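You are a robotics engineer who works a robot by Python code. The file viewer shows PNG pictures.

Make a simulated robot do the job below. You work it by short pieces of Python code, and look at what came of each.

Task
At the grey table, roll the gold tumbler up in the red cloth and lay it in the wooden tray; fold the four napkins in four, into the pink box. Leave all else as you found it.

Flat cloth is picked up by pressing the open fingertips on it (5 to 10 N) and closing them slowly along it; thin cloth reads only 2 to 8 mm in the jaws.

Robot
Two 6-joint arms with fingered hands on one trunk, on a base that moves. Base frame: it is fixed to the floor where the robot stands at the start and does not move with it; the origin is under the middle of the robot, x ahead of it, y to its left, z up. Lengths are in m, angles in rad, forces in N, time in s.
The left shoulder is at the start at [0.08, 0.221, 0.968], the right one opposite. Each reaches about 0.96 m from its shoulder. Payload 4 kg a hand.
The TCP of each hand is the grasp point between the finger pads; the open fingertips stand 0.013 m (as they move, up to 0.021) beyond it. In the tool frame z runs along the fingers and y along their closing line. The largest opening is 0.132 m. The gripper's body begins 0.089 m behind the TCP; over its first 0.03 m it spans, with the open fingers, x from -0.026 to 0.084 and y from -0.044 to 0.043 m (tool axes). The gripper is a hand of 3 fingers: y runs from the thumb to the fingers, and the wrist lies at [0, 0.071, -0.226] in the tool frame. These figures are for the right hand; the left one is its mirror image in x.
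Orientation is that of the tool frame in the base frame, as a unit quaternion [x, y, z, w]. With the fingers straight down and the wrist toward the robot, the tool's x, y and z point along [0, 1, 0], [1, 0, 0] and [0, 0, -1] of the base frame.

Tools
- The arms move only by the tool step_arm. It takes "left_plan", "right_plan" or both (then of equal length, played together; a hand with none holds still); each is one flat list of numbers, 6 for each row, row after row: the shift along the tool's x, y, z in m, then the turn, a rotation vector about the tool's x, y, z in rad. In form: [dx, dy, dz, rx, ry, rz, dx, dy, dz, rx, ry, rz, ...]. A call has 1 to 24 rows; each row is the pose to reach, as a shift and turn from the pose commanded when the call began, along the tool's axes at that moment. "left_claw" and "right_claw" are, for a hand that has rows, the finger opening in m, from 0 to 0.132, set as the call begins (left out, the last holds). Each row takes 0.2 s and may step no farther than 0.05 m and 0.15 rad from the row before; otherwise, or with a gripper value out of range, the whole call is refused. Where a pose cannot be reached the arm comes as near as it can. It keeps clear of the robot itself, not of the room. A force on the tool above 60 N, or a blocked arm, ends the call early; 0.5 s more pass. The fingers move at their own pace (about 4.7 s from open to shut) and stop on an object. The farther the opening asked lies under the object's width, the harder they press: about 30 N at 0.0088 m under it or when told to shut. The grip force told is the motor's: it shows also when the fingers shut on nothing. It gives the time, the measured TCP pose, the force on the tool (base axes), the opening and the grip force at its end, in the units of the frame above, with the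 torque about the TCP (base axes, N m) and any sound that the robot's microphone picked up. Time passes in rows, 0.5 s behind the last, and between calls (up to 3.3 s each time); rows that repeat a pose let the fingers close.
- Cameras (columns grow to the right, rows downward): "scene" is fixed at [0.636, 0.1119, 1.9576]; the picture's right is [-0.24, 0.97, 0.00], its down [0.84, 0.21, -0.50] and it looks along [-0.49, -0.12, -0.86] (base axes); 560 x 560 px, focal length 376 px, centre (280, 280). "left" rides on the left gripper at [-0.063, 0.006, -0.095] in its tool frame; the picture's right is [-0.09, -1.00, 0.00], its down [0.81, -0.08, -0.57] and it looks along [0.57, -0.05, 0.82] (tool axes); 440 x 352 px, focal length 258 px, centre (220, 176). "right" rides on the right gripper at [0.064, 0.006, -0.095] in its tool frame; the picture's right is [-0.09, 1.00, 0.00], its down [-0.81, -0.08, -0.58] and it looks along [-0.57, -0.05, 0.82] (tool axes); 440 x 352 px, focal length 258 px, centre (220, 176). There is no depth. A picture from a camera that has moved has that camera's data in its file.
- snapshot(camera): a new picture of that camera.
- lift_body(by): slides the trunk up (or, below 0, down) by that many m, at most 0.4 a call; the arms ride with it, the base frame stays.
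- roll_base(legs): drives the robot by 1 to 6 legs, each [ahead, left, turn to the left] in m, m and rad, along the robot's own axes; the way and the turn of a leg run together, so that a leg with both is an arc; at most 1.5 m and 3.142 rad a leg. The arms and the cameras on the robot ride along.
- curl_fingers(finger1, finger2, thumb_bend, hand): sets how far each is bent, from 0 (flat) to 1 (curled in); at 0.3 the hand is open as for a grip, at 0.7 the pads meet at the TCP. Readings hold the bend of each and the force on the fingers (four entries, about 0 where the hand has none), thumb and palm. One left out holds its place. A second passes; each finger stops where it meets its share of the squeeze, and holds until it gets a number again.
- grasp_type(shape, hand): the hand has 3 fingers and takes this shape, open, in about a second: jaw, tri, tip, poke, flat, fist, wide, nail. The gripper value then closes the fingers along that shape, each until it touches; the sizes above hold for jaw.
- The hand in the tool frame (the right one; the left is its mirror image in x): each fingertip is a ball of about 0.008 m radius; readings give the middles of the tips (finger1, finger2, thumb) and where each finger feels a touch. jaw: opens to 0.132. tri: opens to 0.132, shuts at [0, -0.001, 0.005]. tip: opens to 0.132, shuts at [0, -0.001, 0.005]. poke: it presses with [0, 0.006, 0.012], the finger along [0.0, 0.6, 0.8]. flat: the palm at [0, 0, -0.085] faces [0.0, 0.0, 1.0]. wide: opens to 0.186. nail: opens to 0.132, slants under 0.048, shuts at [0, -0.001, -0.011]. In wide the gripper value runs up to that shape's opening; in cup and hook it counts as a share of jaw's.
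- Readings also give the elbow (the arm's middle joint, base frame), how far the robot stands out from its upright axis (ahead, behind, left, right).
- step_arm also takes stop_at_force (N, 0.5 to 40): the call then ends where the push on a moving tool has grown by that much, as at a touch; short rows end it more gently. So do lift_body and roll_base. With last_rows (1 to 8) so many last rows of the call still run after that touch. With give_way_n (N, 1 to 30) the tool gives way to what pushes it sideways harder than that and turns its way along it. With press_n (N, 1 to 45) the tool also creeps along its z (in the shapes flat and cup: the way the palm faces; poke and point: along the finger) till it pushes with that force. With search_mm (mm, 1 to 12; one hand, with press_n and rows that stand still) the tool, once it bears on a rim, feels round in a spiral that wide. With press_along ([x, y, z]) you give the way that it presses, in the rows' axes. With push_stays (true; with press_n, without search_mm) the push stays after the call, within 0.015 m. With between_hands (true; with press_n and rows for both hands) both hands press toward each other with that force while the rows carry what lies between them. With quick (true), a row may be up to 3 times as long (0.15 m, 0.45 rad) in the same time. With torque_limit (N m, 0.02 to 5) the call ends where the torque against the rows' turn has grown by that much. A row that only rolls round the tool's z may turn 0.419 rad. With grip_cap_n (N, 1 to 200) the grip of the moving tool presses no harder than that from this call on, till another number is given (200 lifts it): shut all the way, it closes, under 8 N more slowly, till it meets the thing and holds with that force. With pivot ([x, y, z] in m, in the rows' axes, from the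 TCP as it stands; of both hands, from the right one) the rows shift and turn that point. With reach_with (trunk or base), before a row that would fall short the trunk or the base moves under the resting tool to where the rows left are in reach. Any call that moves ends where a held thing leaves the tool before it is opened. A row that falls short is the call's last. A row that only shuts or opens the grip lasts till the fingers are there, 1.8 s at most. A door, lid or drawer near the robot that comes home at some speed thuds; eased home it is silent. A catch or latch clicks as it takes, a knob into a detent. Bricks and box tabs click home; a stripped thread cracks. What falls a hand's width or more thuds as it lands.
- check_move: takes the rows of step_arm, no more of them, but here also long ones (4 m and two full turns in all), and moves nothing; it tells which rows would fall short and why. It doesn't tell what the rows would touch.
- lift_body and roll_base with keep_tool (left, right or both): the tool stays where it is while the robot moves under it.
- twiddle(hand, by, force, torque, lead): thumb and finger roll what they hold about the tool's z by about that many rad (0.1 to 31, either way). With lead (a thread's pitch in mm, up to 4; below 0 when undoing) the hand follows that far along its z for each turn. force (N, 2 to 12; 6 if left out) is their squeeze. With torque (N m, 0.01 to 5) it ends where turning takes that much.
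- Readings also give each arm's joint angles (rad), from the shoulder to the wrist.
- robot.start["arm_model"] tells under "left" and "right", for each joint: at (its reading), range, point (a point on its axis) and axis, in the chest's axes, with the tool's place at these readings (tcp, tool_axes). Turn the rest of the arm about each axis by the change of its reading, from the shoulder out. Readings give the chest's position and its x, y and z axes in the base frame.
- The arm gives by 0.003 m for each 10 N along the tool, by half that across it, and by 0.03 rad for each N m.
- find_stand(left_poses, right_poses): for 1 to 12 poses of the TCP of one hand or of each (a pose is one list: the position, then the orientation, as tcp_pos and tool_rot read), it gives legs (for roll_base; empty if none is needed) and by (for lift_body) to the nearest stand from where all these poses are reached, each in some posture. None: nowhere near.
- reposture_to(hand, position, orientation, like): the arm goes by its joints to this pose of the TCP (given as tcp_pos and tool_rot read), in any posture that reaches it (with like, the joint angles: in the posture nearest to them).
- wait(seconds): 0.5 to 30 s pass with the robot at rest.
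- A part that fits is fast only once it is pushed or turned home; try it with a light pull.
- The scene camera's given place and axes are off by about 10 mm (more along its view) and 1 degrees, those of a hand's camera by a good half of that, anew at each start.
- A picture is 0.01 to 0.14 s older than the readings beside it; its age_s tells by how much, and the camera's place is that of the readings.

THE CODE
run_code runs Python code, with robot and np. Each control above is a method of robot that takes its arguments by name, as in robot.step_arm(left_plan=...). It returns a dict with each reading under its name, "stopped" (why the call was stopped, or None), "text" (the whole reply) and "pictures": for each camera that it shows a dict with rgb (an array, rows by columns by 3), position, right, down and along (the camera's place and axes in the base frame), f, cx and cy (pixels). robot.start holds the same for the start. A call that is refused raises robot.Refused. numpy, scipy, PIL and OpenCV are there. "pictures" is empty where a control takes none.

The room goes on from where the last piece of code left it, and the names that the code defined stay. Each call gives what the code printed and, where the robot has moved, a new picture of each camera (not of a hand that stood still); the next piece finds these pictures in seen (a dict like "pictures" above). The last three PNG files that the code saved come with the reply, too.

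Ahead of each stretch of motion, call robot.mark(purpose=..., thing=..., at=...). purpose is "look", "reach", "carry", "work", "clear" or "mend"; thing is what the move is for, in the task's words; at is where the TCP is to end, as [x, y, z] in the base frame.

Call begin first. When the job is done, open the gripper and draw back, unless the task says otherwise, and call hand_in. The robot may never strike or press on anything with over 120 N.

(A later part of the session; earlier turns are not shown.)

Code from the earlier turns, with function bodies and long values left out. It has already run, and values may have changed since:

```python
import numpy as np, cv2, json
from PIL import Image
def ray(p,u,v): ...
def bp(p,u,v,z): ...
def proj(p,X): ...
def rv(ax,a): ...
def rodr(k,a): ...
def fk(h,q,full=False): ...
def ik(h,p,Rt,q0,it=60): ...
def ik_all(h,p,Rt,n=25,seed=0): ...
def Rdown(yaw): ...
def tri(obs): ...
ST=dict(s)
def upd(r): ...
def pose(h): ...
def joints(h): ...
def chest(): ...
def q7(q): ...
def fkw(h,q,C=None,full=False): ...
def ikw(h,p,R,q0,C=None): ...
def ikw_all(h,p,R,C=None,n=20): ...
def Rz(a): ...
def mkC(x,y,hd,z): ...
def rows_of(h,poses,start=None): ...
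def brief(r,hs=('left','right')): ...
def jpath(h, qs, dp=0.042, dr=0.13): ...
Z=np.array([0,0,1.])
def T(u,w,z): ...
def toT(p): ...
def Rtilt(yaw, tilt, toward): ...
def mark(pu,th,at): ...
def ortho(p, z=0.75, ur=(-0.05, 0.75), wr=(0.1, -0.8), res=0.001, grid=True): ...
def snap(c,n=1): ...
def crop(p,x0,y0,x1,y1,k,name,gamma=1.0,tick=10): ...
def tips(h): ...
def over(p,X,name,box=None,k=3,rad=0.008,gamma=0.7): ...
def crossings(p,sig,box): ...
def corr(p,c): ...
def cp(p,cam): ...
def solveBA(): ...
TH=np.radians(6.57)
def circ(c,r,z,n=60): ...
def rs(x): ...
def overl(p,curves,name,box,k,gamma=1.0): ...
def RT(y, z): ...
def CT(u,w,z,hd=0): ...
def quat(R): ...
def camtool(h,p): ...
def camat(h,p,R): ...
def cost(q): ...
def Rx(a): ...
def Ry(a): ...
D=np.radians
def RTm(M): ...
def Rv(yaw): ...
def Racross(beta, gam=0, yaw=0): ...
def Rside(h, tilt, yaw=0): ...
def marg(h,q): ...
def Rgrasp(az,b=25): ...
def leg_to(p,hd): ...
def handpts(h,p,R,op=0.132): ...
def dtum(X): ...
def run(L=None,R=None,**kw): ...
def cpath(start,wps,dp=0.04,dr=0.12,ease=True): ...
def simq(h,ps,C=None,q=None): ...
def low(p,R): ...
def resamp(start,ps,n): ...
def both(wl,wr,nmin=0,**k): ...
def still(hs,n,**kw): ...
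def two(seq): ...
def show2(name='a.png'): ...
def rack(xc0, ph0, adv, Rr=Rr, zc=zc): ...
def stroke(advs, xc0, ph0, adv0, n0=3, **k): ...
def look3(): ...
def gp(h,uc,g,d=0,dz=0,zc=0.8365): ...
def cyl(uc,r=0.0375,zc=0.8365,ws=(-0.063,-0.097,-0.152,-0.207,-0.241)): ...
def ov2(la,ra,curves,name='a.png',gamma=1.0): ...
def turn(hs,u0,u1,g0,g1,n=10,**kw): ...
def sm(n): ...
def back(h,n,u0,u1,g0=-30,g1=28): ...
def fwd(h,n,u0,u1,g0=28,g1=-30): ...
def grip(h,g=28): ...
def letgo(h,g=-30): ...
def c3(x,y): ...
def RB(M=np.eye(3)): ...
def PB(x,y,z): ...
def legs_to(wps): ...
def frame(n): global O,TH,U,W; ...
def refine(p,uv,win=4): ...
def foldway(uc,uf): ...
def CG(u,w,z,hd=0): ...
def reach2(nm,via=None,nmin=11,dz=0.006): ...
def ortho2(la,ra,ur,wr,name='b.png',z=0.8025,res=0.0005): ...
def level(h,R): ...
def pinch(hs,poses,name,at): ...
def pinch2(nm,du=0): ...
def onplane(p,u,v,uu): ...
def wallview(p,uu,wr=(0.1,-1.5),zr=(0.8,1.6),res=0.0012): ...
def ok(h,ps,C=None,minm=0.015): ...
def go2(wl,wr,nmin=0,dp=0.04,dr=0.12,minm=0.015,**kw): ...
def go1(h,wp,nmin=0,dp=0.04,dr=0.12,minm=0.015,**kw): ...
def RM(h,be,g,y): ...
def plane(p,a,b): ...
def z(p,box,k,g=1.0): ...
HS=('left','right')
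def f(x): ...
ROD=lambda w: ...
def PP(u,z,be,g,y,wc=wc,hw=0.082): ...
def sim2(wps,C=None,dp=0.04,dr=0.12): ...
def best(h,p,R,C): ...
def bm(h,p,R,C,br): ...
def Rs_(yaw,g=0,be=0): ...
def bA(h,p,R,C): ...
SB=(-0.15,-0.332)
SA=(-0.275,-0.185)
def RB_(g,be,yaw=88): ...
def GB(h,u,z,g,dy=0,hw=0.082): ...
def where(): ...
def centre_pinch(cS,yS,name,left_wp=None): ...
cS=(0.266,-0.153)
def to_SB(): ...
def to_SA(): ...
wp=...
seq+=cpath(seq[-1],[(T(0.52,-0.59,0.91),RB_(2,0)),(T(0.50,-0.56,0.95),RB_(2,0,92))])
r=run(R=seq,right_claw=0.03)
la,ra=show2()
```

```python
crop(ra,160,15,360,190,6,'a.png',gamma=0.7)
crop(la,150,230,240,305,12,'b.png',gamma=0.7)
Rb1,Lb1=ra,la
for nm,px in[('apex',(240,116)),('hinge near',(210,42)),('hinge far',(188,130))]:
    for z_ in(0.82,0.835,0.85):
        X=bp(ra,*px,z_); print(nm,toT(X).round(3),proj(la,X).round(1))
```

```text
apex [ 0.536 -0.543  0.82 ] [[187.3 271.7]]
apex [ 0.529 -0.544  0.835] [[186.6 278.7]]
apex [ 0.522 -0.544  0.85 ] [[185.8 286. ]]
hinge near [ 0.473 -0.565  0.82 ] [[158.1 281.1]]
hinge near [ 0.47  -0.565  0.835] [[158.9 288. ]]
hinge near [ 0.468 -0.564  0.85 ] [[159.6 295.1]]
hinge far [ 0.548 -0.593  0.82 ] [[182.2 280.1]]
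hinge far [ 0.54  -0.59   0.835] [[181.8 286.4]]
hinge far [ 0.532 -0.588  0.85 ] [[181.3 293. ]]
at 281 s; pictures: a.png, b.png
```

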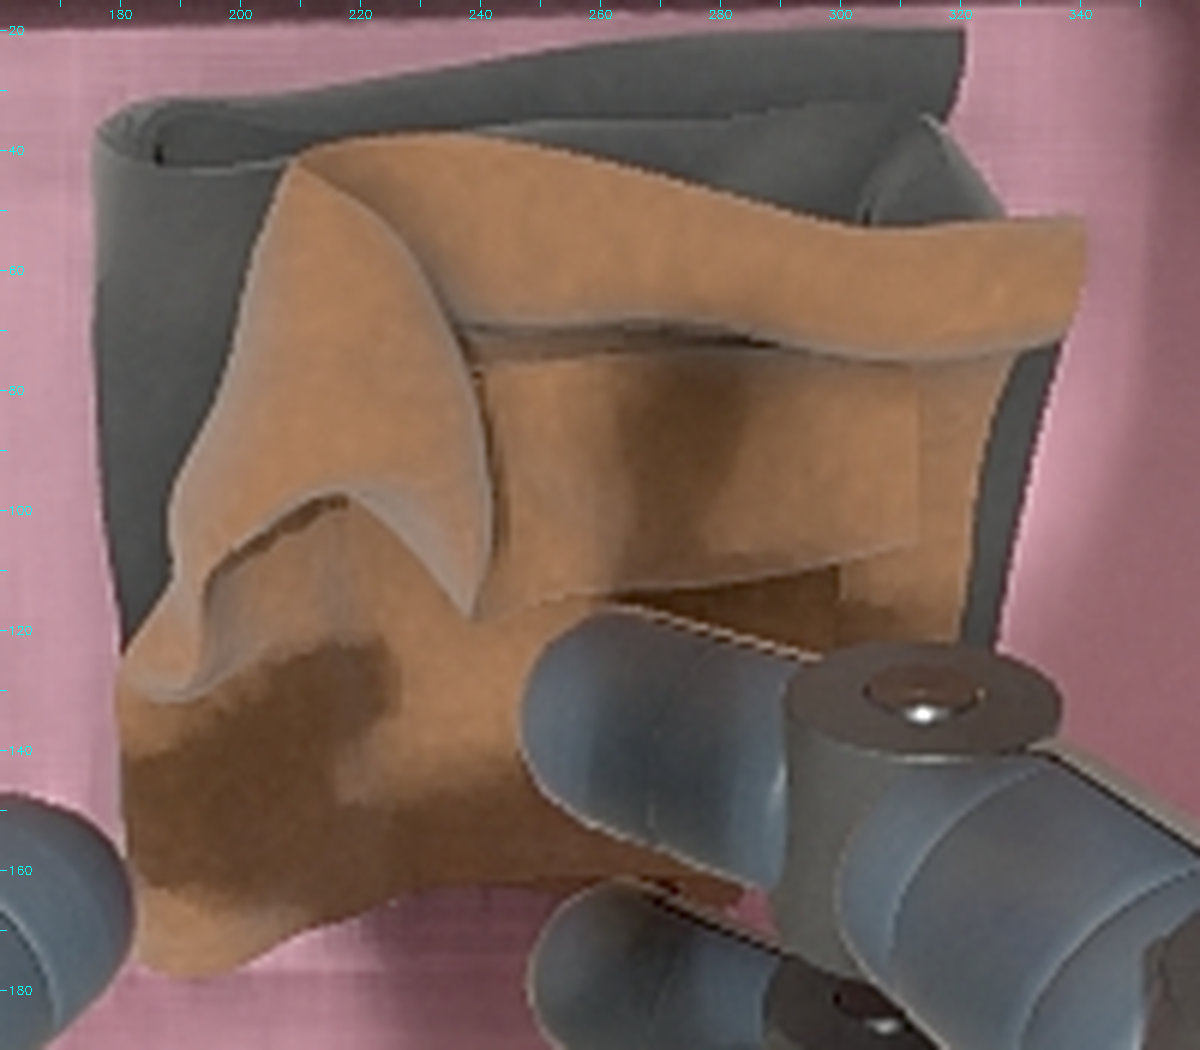

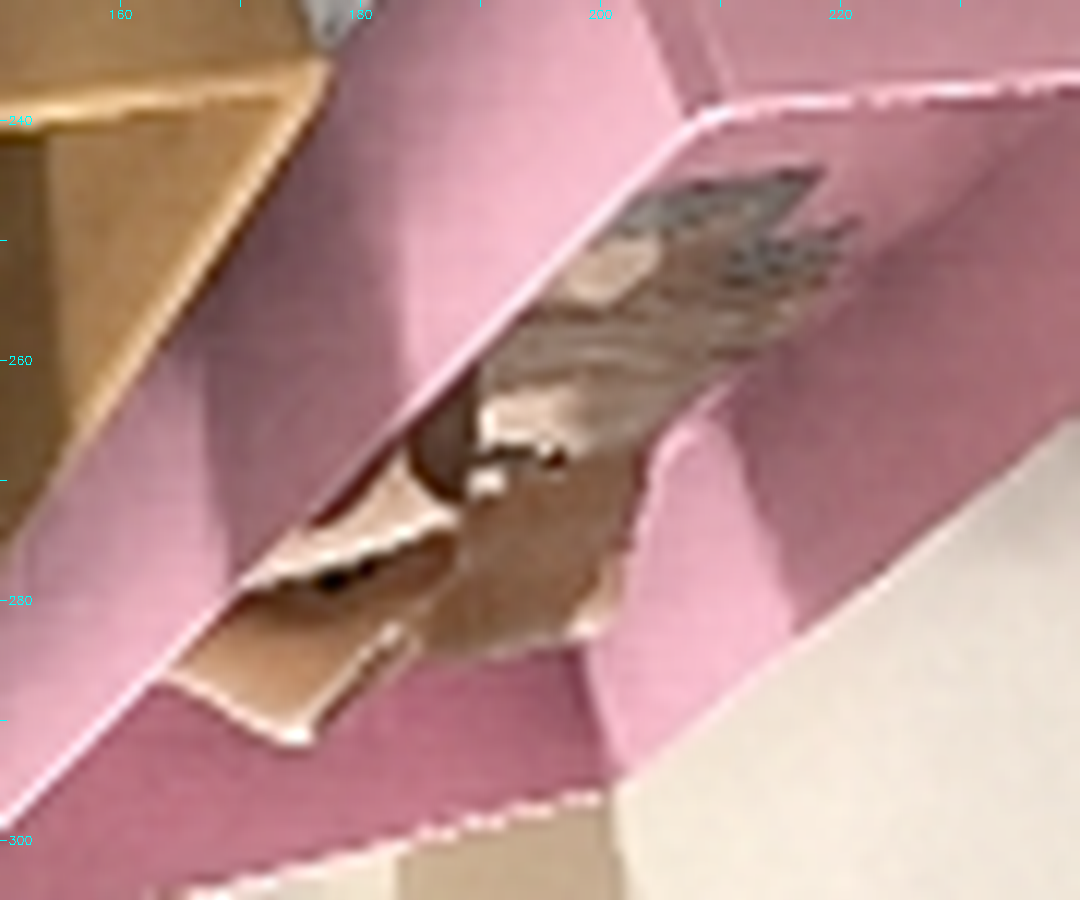

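```python
for y in(-10,-5,0,5,10,15):
    print(y,[bA('right',T(u,-0.535,z_),RM('right',be,0,y),None) for u,z_,be in[(0.545,0.825,0),(0.51,0.825,0),(0.53,0.88,0),(0.545,0.825,-6)]])
print(ST['right_fingertips'])
print([k for k in ST.keys()])
```

```text
-10 [-0.12, -0.115, -0.107, -0.148]
-5 [-0.074, -0.072, -0.069, -0.102]
0 [-0.028, -0.028, -0.03, -0.056]
5 [0.06, 0.05, 0.03, -0.01]
10 [0.2, 0.18, 0.15, 0.12]
15 [0.34, 0.32, 0.26, 0.27]
[[0.0119, 0.0227, 0.005], [-0.0117, 0.0227, 0.0057], [0.0004, -0.0237, 0.0036]]
['stopped', 'text', 'time', 'left_tcp_pos', 'left_tool_rot', 'left_force', 'left_wrist_torque', 'left_opening', 'left_grasp_force', 'left_shape', 'left_bend', 'left_finger forces', 'left_fingertips', 'left_joint angles', 'left_elbow', 'right_tcp_pos', 'right_tool_rot', 'right_force', 'right_wrist_torque', 'right_opening', 'right_grasp_force', 'right_shape', 'right_bend', 'right_finger forces', 'right_fingertips', 'right_joint angles', 'right_elbow', 'trunk travel left (down, up)', 'robot x, y, heading', 'stands out', 'chest position', 'chest axes', 'pictures', 'arm_model', "left joints allow a turn about the tool's z of", "right joints allow a turn about the tool's z of", 'left_mean force', 'left_touch', 'right_mean force', 'stopped in row 6 (left hand)', 'right_touch', 'stopped in row 1 (right hand)', 'left hand out of reach, approached as far as the arm can', 'right hand out of reach, approached as far as the arm can']
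at 281 s; pictures: none, as the robot has not moved
```

```python
mark('mend','brown napkin',T(0.547,-0.546,0.83))
Rm_=RM('right',0,0,8)
wp=[(T(0.52,-0.552,0.925),RTm(Rv(135))),(T(0.545,-0.546,0.885),Rm_),(T(0.547,-0.546,0.862),Rm_)]
r=go1('right',wp,dr=0.14)
print(toT(tips('right')).round(4))
la,ra=show2()
over(ra,np.array([[*t[:2],0.825] for t in tips('right')]),'b.png',box=(80,0,380,280),k=4)
```

```text
right n 12 err 0.0000 margin 0.08 maxdq 0.15 qend [-0.03  0.47  1.06 -0.15 -0.85 -2.91]
t 284.0 stopped None base [0.2316, -0.0822, 0.108] chest [0.2359, -0.0823, 1.4523] {}
  right [0.9487, -0.2151, 0.8623] [-0.698, 0.716, -0.002, 0.001] F [-0.6, -0.5, 0.5] open 0.0294 grip 0.2 q [-0.035, 0.468, 0.0, 1.08, -0.147, -0.857, -2.913]
[[ 0.5233 -0.5537  0.8572]
 [ 0.5266 -0.5304  0.8565]
 [ 0.5709 -0.5488  0.8588]]
at 284 s; pictures: scene, right, a.png, b.png
```

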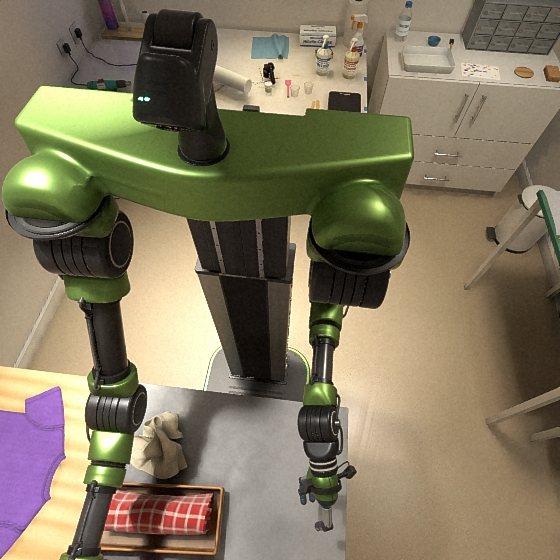

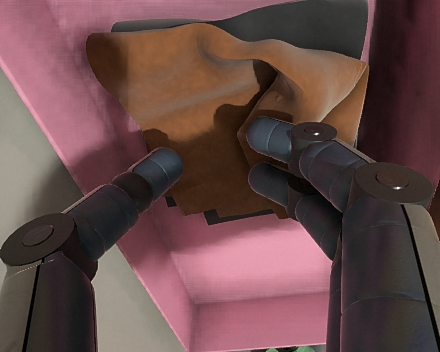

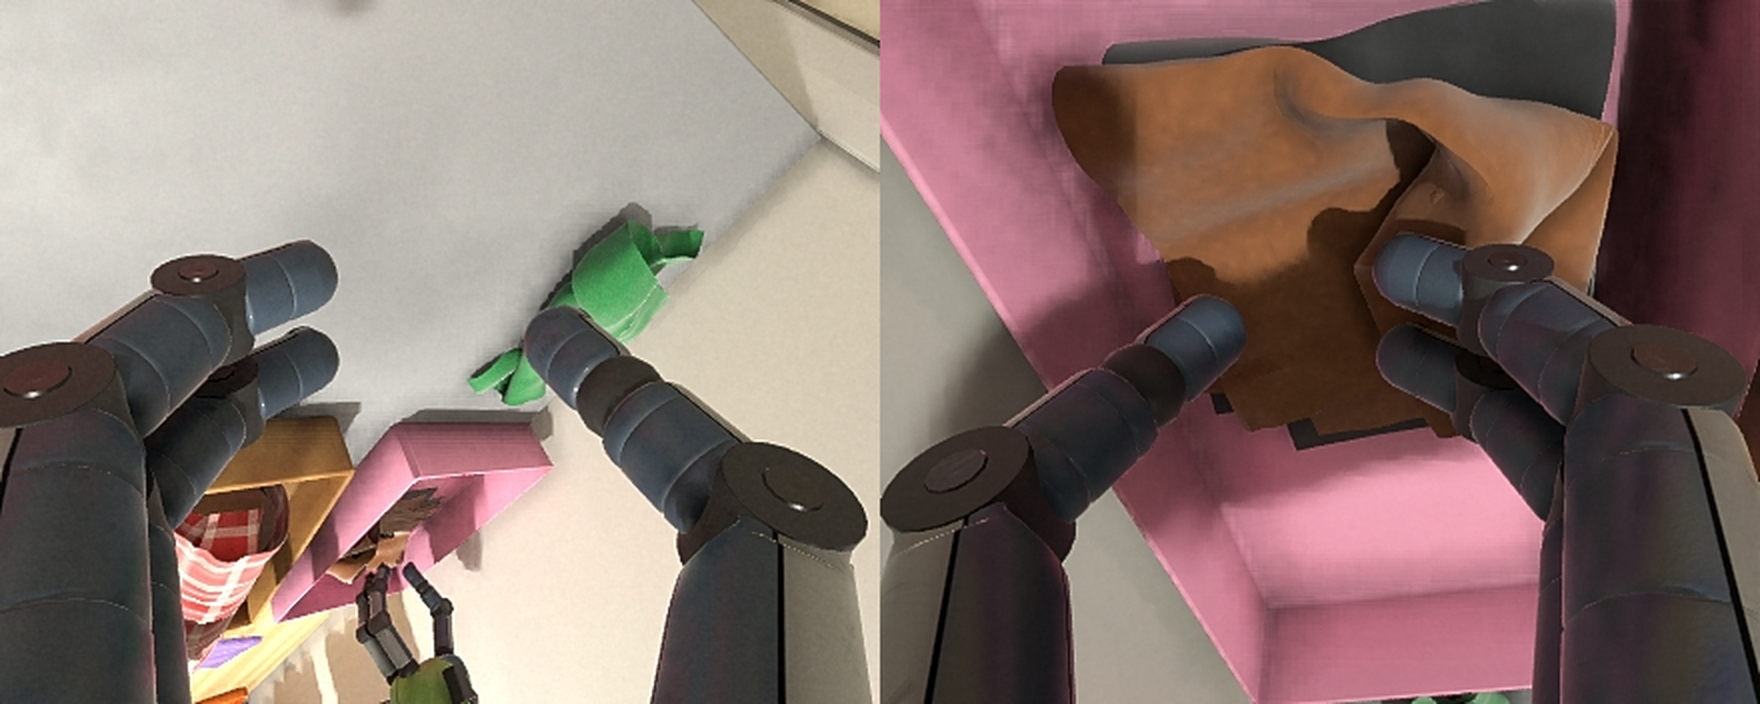

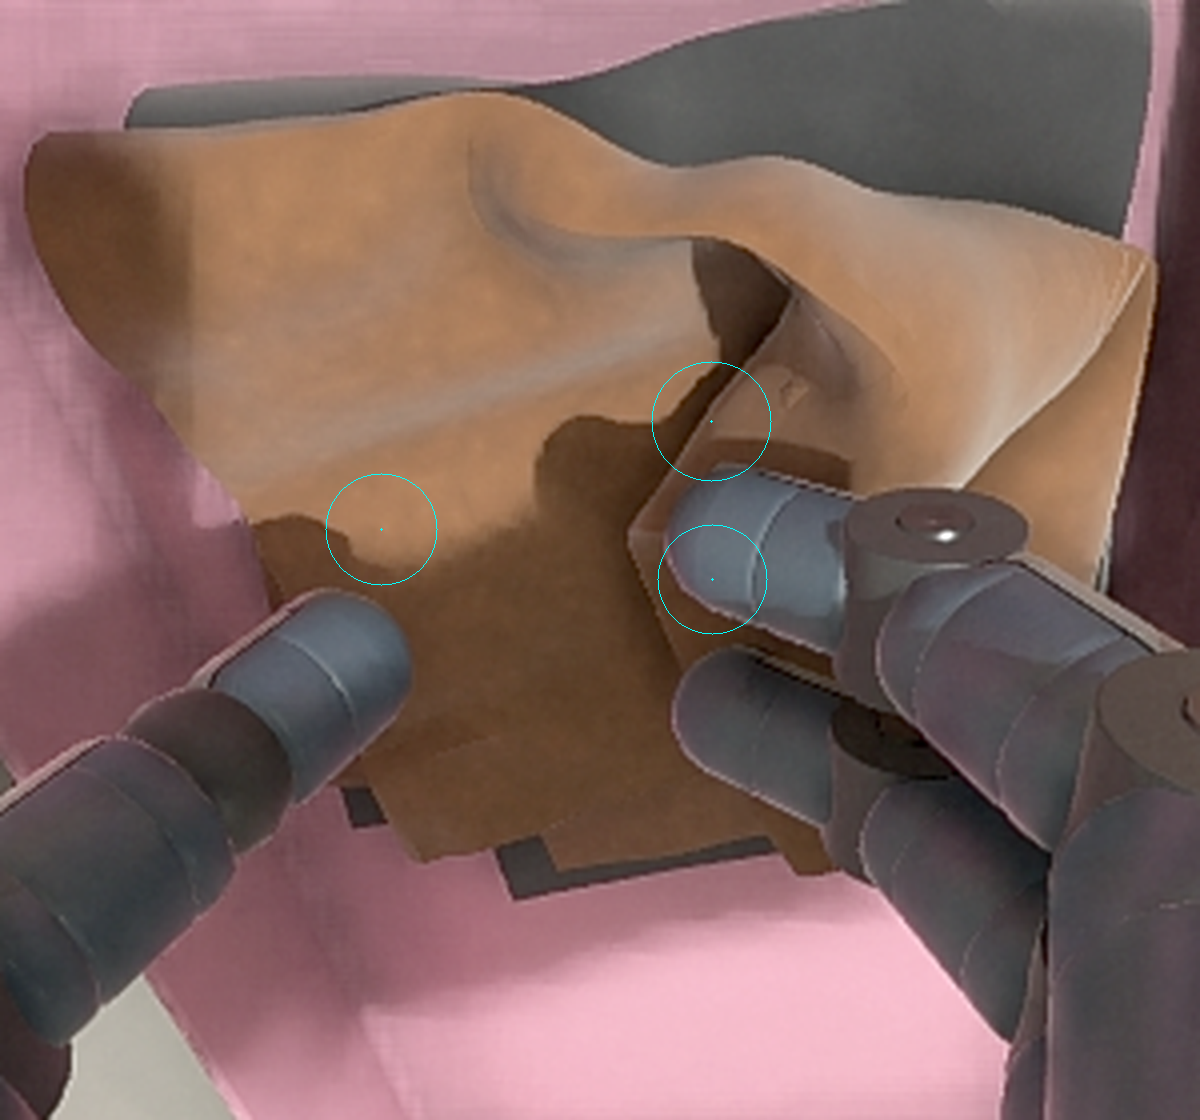

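```python
Rl=level('right',Rm_)
pS=T(0.546,-0.541,0.833)
r=run(R=[(T(0.546,-0.543,0.848),Rl),(T(0.546,-0.541,0.837),Rl),(pS,Rl)],stop_at_force=5)
r=still(['right'],4,press_n=4)
print(toT(tips('right')).round(4),ST['right_finger forces'])
la,ra=show2()
```

```text
t 285.7 stopped None base [0.2316, -0.0822, 0.108] chest [0.2359, -0.0822, 1.4523] {}
  right [0.9464, -0.2117, 0.8331] [-0.698, 0.716, 0.013, -0.013] F [-0.7, -0.7, 0.7] open 0.0294 grip 0.0 q [-0.04, 0.511, 0.0, 0.93, -0.154, -0.792, -2.896]
t 286.9 stopped None base [0.2316, -0.0822, 0.108] chest [0.2359, -0.0822, 1.4523] {}
  right [0.9464, -0.212, 0.8277] [-0.698, 0.716, 0.013, -0.013] F [-0.3, -0.9, 0.6] open 0.0294 grip 0.1 q [-0.038, 0.517, 0.0, 0.906, -0.155, -0.773, -2.892]
[[ 0.5212 -0.5504  0.8235]
 [ 0.5245 -0.527   0.8228]
 [ 0.5688 -0.5455  0.8232]] [0.0, 0.0, 0.0, 0.1, 0.1, 0.0]
at 287 s; pictures: scene, right, a.png
```

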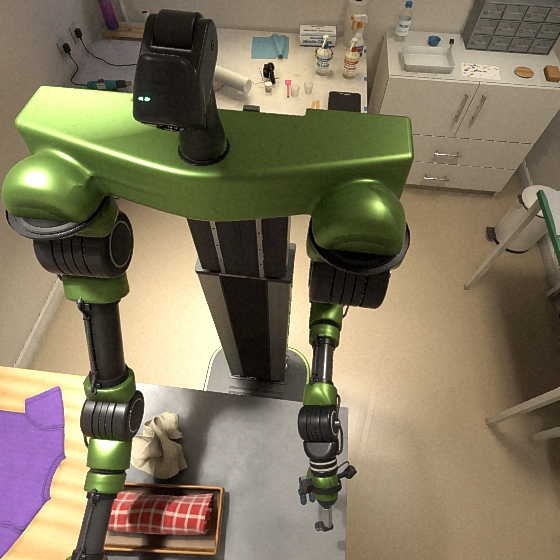

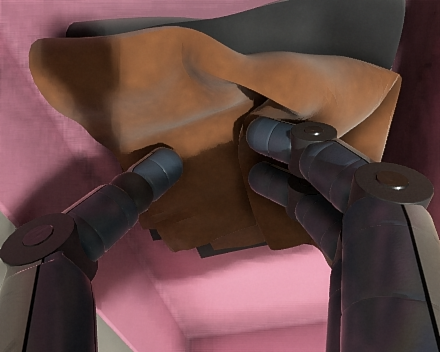

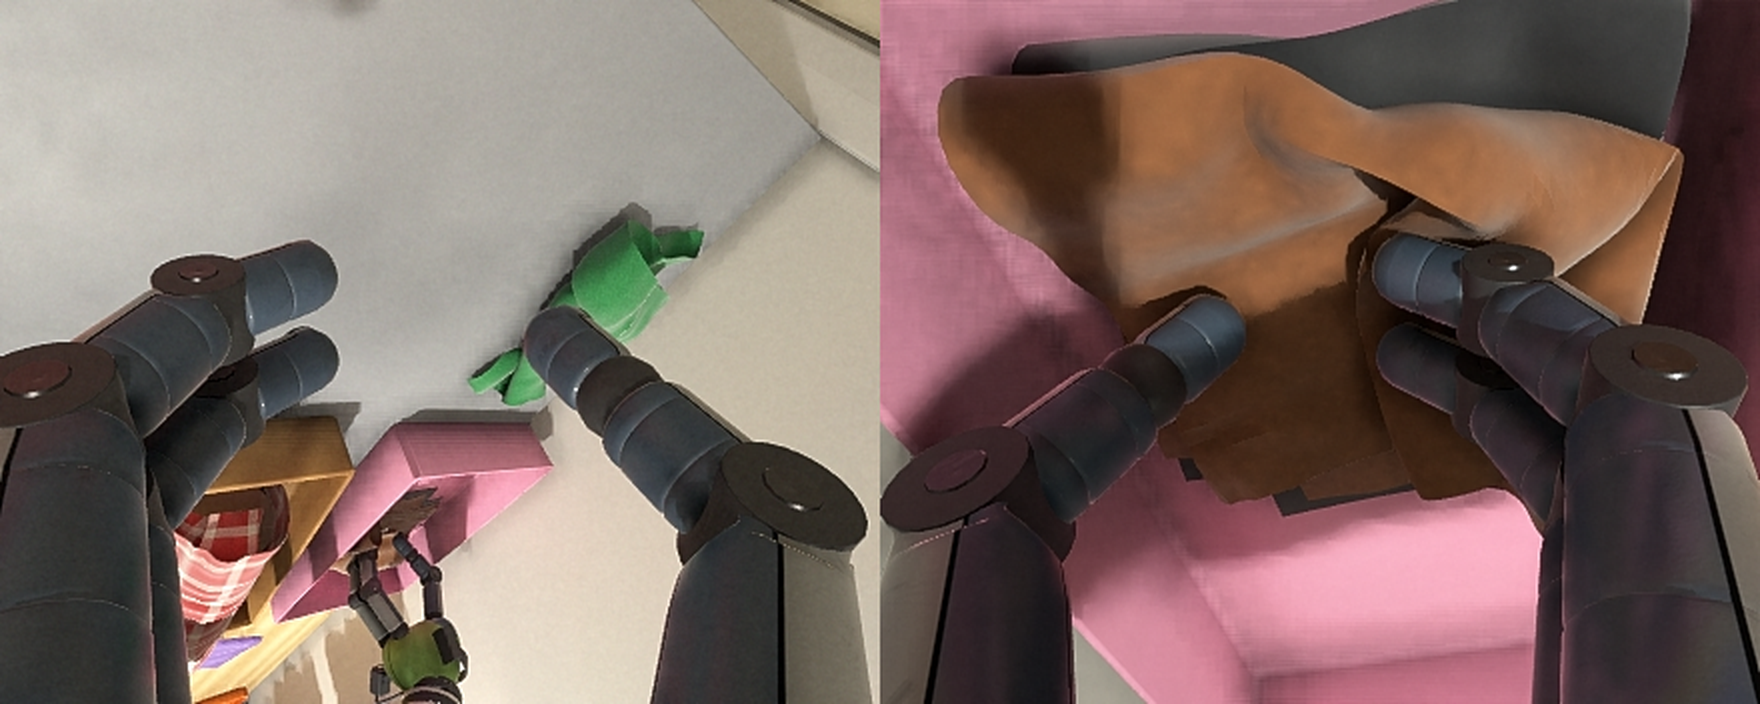

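```python
r=still(['right'],5,press_n=3.5)
print(toT(tips('right')).round(4),ST['right_finger forces'])
p0,R0_=pose('right'); yv=Rm_[:,1]
n=12
seq=[(p0+yv*0.031*min(1,(i+1)/11.),Rl) for i in range(n)]
r=run(R=seq,press_n=3.5,right_claw=0.092)
print(toT(tips('right')).round(4),ST['right_finger forces'])
la,ra=show2()
```

```text
t 288.1 stopped None base [0.2316, -0.0822, 0.108] chest [0.2355, -0.0822, 1.4523] {}
  right [0.9463, -0.2114, 0.8241] [-0.698, 0.716, 0.013, -0.013] F [0.3, -0.8, 2.3] open 0.0297 grip 0.0 q [-0.04, 0.522, 0.0, 0.885, -0.159, -0.757, -2.887]
[[ 0.5212 -0.5504  0.8193]
 [ 0.5244 -0.5264  0.8192]
 [ 0.5687 -0.5449  0.8196]] [0.0, 0.0, 0.0, 0.0, 0.0, 0.1]
t 291.1 stopped None base [0.2316, -0.0823, 0.108] chest [0.2357, -0.0822, 1.4523] {}
  right [0.9154, -0.2107, 0.8221] [-0.698, 0.716, 0.014, -0.014] F [1.2, -1.1, 2.1] open 0.0924 grip 0.1 q [-0.049, 0.412, 0.0, 1.058, -0.155, -0.824, -2.887]
[[ 0.4599 -0.5413  0.819 ]
 [ 0.4614 -0.5176  0.8198]
 [ 0.5702 -0.5451  0.8152]] [0.1, 0.1, 0.0, 0.0, 0.1, 0.0]
at 291 s; pictures: scene, right, a.png
```

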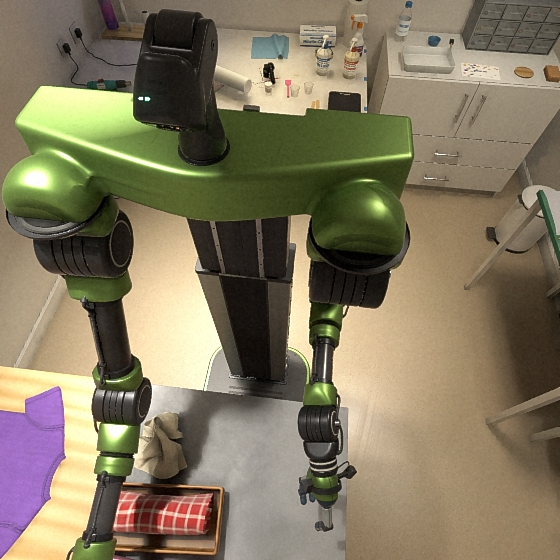

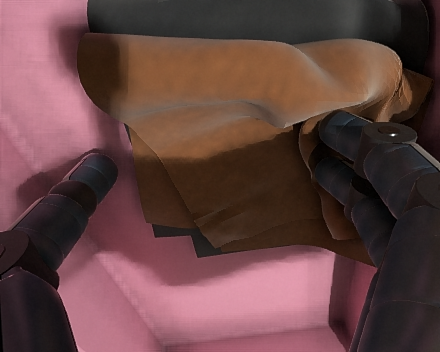

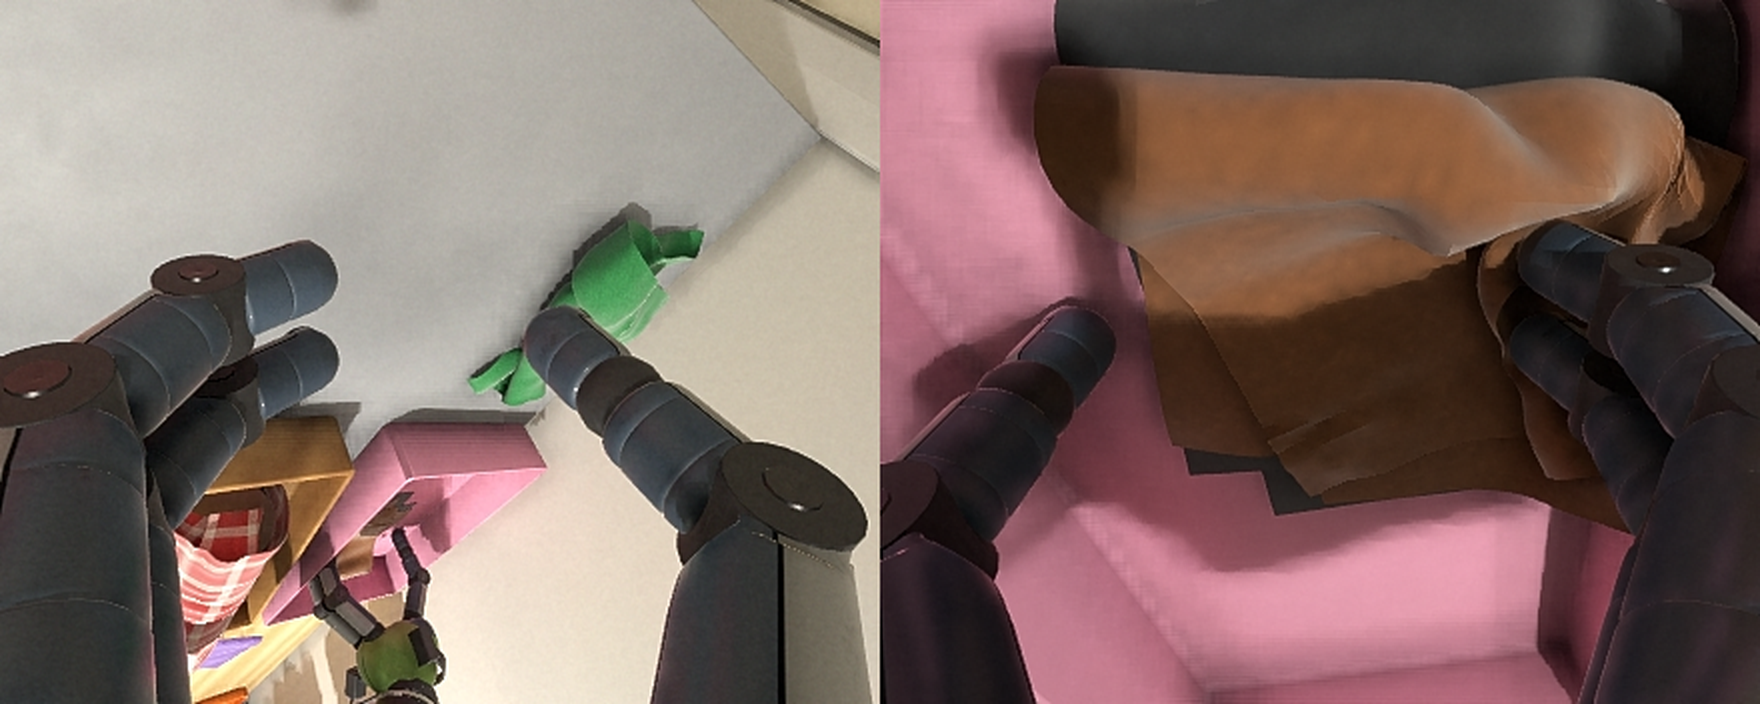

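```python
Image.fromarray(ortho(ra,0.812,(0.42,0.66),(-0.40,-0.66),0.0003)).save('b.png')
f0=tips('right')[:2].mean(0)
seq=[]
n=13
for i in range(n):
    s=min(1,(i+1)/11.); g=min(14,5*(i+1))
    R=RM('right',0,g,8); op=0.092-0.062*s
    ft=np.array([0,op/2+0.008,0.0045])
    fpos=f0-Rm_[:,1]*0.048*max(0,min(1,(i-0.5)/10.5))
    seq.append((fpos-R@ft,R))
print([toT(p).round(3).tolist() for p,R in seq]); print(ok('right',seq))
```

```text
[[0.511, -0.536, 0.828], [0.509, -0.536, 0.832], [0.51, -0.536, 0.835], [0.512, -0.537, 0.834], [0.514, -0.537, 0.833], [0.516, -0.537, 0.833], [0.517, -0.537, 0.832], [0.519, -0.538, 0.831], [0.521, -0.538, 0.831], [0.523, -0.538, 0.83], [0.525, -0.538, 0.829], [0.529, -0.539, 0.829], [0.529, -0.539, 0.829]]
right n 13 err 0.0000 margin 0.16 maxdq 0.13 qend [-0.07  0.28  1.19 -0.31 -0.56 -2.75]
True
at 291 s; pictures: b.png
```

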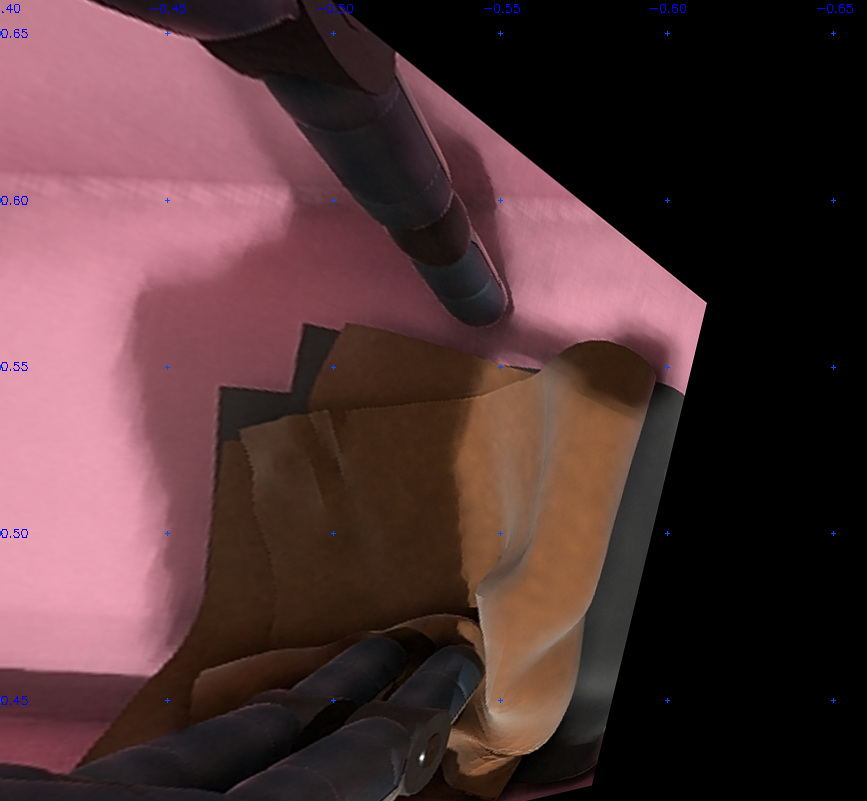

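```python
seq=[]
for i in range(10):
    s=min(1,(i+1)/11.); g=min(14,-2+3.5*(i+1))
    R=RM('right',0,g,8); op=0.092-0.062*s
    ft=np.array([0,op/2+0.008,0.0045])
    fpos=f0-Rm_[:,1]*0.043*min(1,(i+1)/9.)-Z*0.0005
    seq.append((fpos-R@ft,R))
assert ok('right',seq)
r=run(R=seq,press_n=3,press_along=[float(x) for x in pose('right')[1].T@(-Z)],right_claw=0.036)
print(toT(tips('right')).round(4))
la,ra=show2()
Image.fromarray(ortho(ra,0.812,(0.42,0.66),(-0.40,-0.66),0.0003)).save('b.png')
```

```text
right n 10 err 0.0000 margin 0.14 maxdq 0.06 qend [-0.07  0.27  1.2  -0.31 -0.57 -2.75]
t 293.9 stopped None base [0.2316, -0.0822, 0.108] chest [0.2351, -0.0822, 1.4523] {}
  right [0.9269, -0.2114, 0.8301] [-0.693, 0.711, -0.085, 0.087] F [-0.9, 0.3, 1.7] open 0.0364 grip 0.1 q [-0.066, 0.265, 0.0, 1.216, -0.302, -0.569, -2.759]
[[ 0.5013 -0.5474  0.8191]
 [ 0.5042 -0.5237  0.8193]
 [ 0.5531 -0.5423  0.8331]]
at 294 s; pictures: scene, right, a.png, b.png
```

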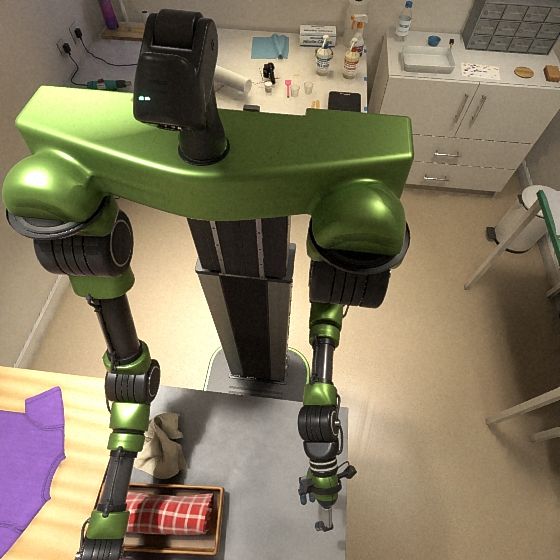

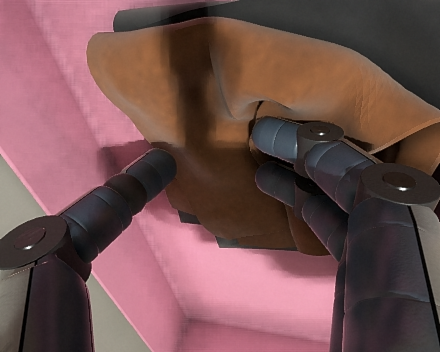

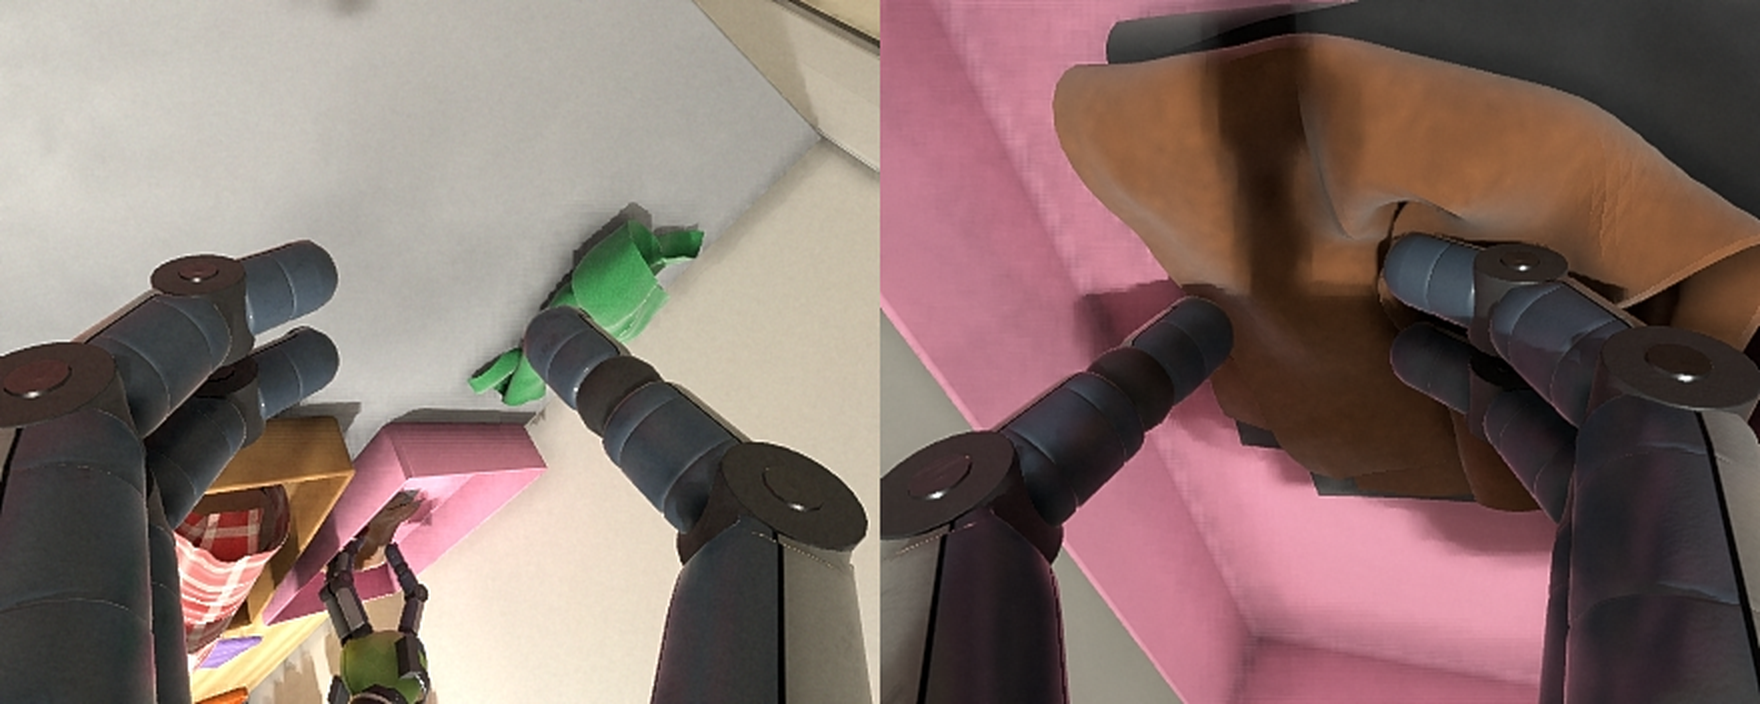

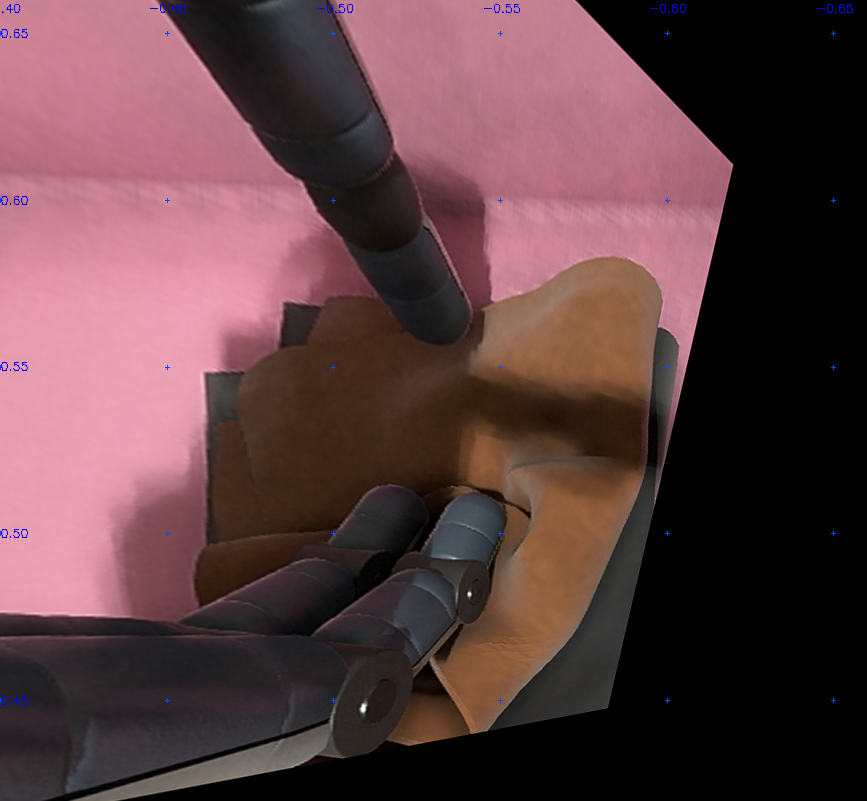

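```python
r=go1('right',[(T(0.525,-0.539,0.86),RM('right',0,12,8)),(T(0.515,-0.53,0.925),RM('right',6,6,14))],dp=0.03)
la,ra=show2()
Image.fromarray(ortho(ra,0.815,(0.40,0.66),(-0.38,-0.66),0.0003)).save('b.png')
```

```text
right n 4 err 0.0000 margin 0.18 maxdq 0.15 qend [-0.14  0.34  1.42 -0.4  -1.06 -2.72]
t 295.2 stopped None base [0.2316, -0.0822, 0.108] chest [0.2354, -0.0822, 1.4523] {}
  right [0.9145, -0.2038, 0.9243] [-0.656, 0.751, -0.076, -0.004] F [-0.2, -0.5, 0.6] open 0.0367 grip 0.1 q [-0.141, 0.33, 0.0, 1.44, -0.408, -1.054, -2.723]
at 295 s; pictures: scene, right, a.png, b.png
```

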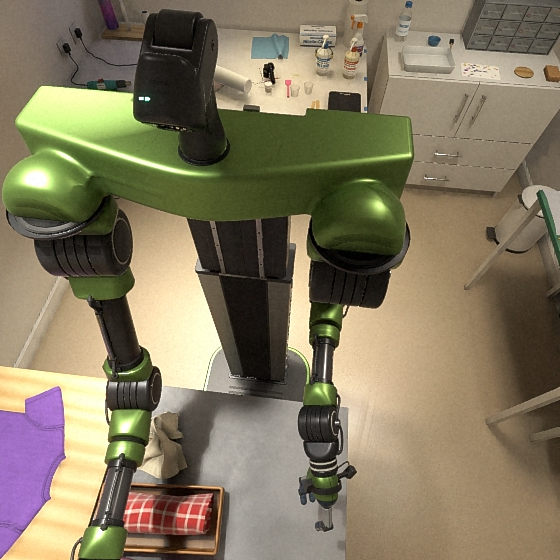

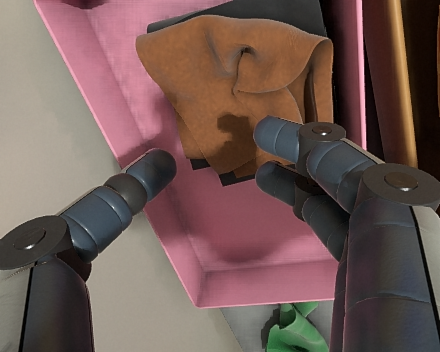

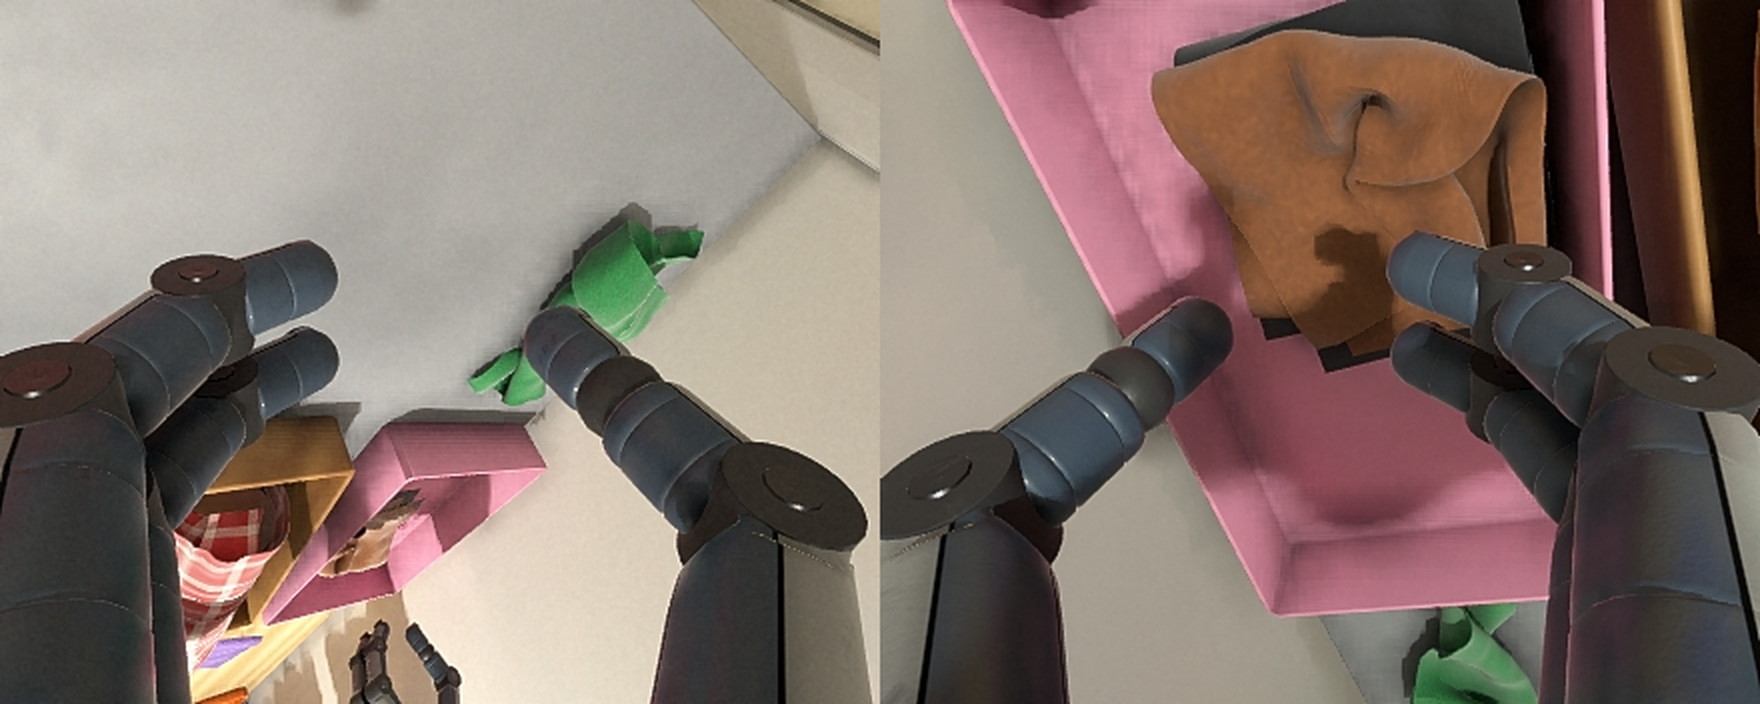

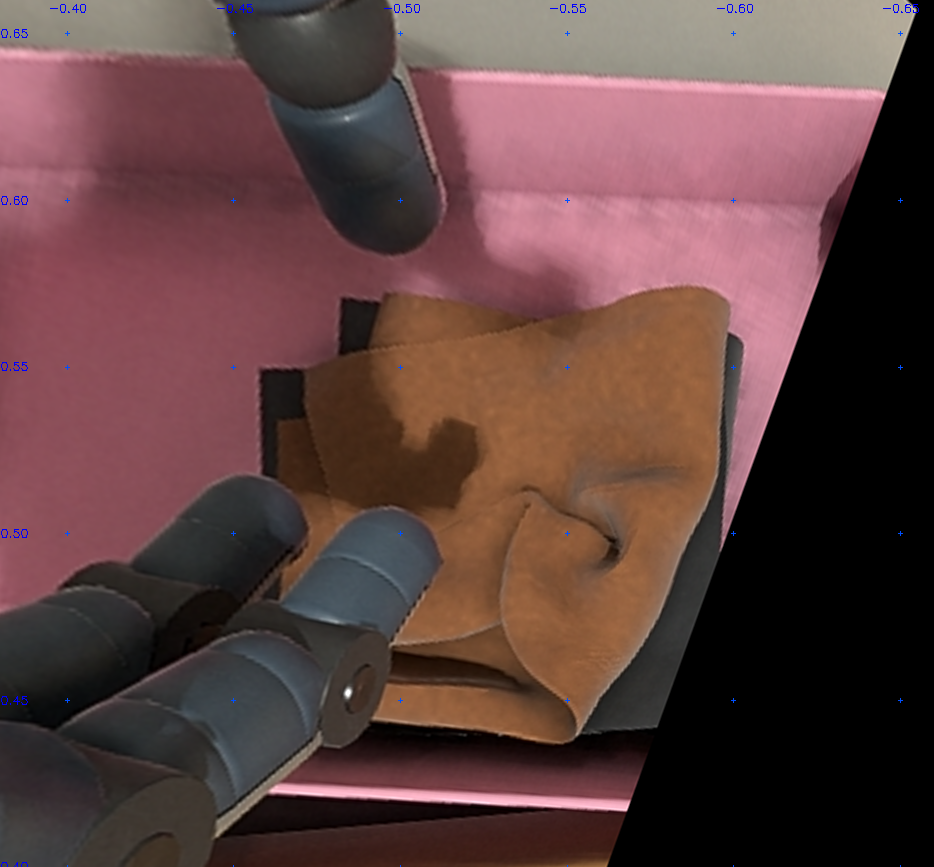

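```python
Rsp=RM('right',0,-8,16)
yh=Rsp[:,1].copy(); yh[2]=0; yh/=np.linalg.norm(yh)
th0=T(0.547,-0.534,0.8165)
def tcp_for_thumb(th,op): return th-Rsp@np.array([0,-(op/2+0.009),0.0042])
p_s=tcp_for_thumb(th0,0.013)
print(toT(p_s).round(4),toT(p_s+Rsp@[0.012,0.0145,0.0052]).round(4),toT(p_s+Rsp@[-0.012,0.0145,0.0052]).round(4))
p_e=tcp_for_thumb(th0-yh*0.03,0.102)
print(toT(p_e).round(4),toT(p_e+Rsp@[0.012,0.059,0.0052]).round(4),toT(p_e+Rsp@[-0.012,0.059,0.0052]).round(4))
print(simq('right',cpath(pose('right'),[(p_s+Z*0.03,Rsp),(p_s,Rsp),(p_e,Rsp)])))
mark('mend','brown napkin',p_s)
r=go1('right',[(p_s+Z*0.05,Rsp),(p_s+Z*0.022,Rsp)],nmin=5,right_claw=0.013)
print(toT(tips('right')).round(4))
la,ra=show2()
over(ra,np.array([[*t[:2],0.82] for t in tips('right')]),'b.png',box=(80,0,380,280),k=4)
```

```text
[ 0.5328 -0.5299  0.8228] [ 0.515  -0.5373  0.8197] [ 0.5216 -0.5142  0.8197]
[ 0.5193 -0.5261  0.829 ] [ 0.4591 -0.5213  0.8321] [ 0.4657 -0.4982  0.8321]
n 4 err 0.0000 margin 0.28 maxdq 0.22 qend [-0.07  0.52  0.92 -0.23 -0.92 -2.7 ]
right n 5 err 0.0000 margin 0.26 maxdq 0.13 qend [-0.06  0.56  0.9  -0.22 -0.94 -2.72]
t 296.8 stopped None base [0.2316, -0.0822, 0.108] chest [0.2358, -0.0821, 1.4523] {}
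  right [0.9325, -0.2008, 0.8446] [-0.645, 0.761, 0.054, -0.047] F [0.2, -1.6, 0.3] open 0.0146 grip 0.1 q [-0.065, 0.55, 0.0, 0.916, -0.22, -0.948, -2.723]
[[ 0.5175 -0.537   0.8426]
 [ 0.5234 -0.5139  0.8423]
 [ 0.5445 -0.5325  0.8402]]
at 297 s; pictures: scene, right, a.png, b.png
```

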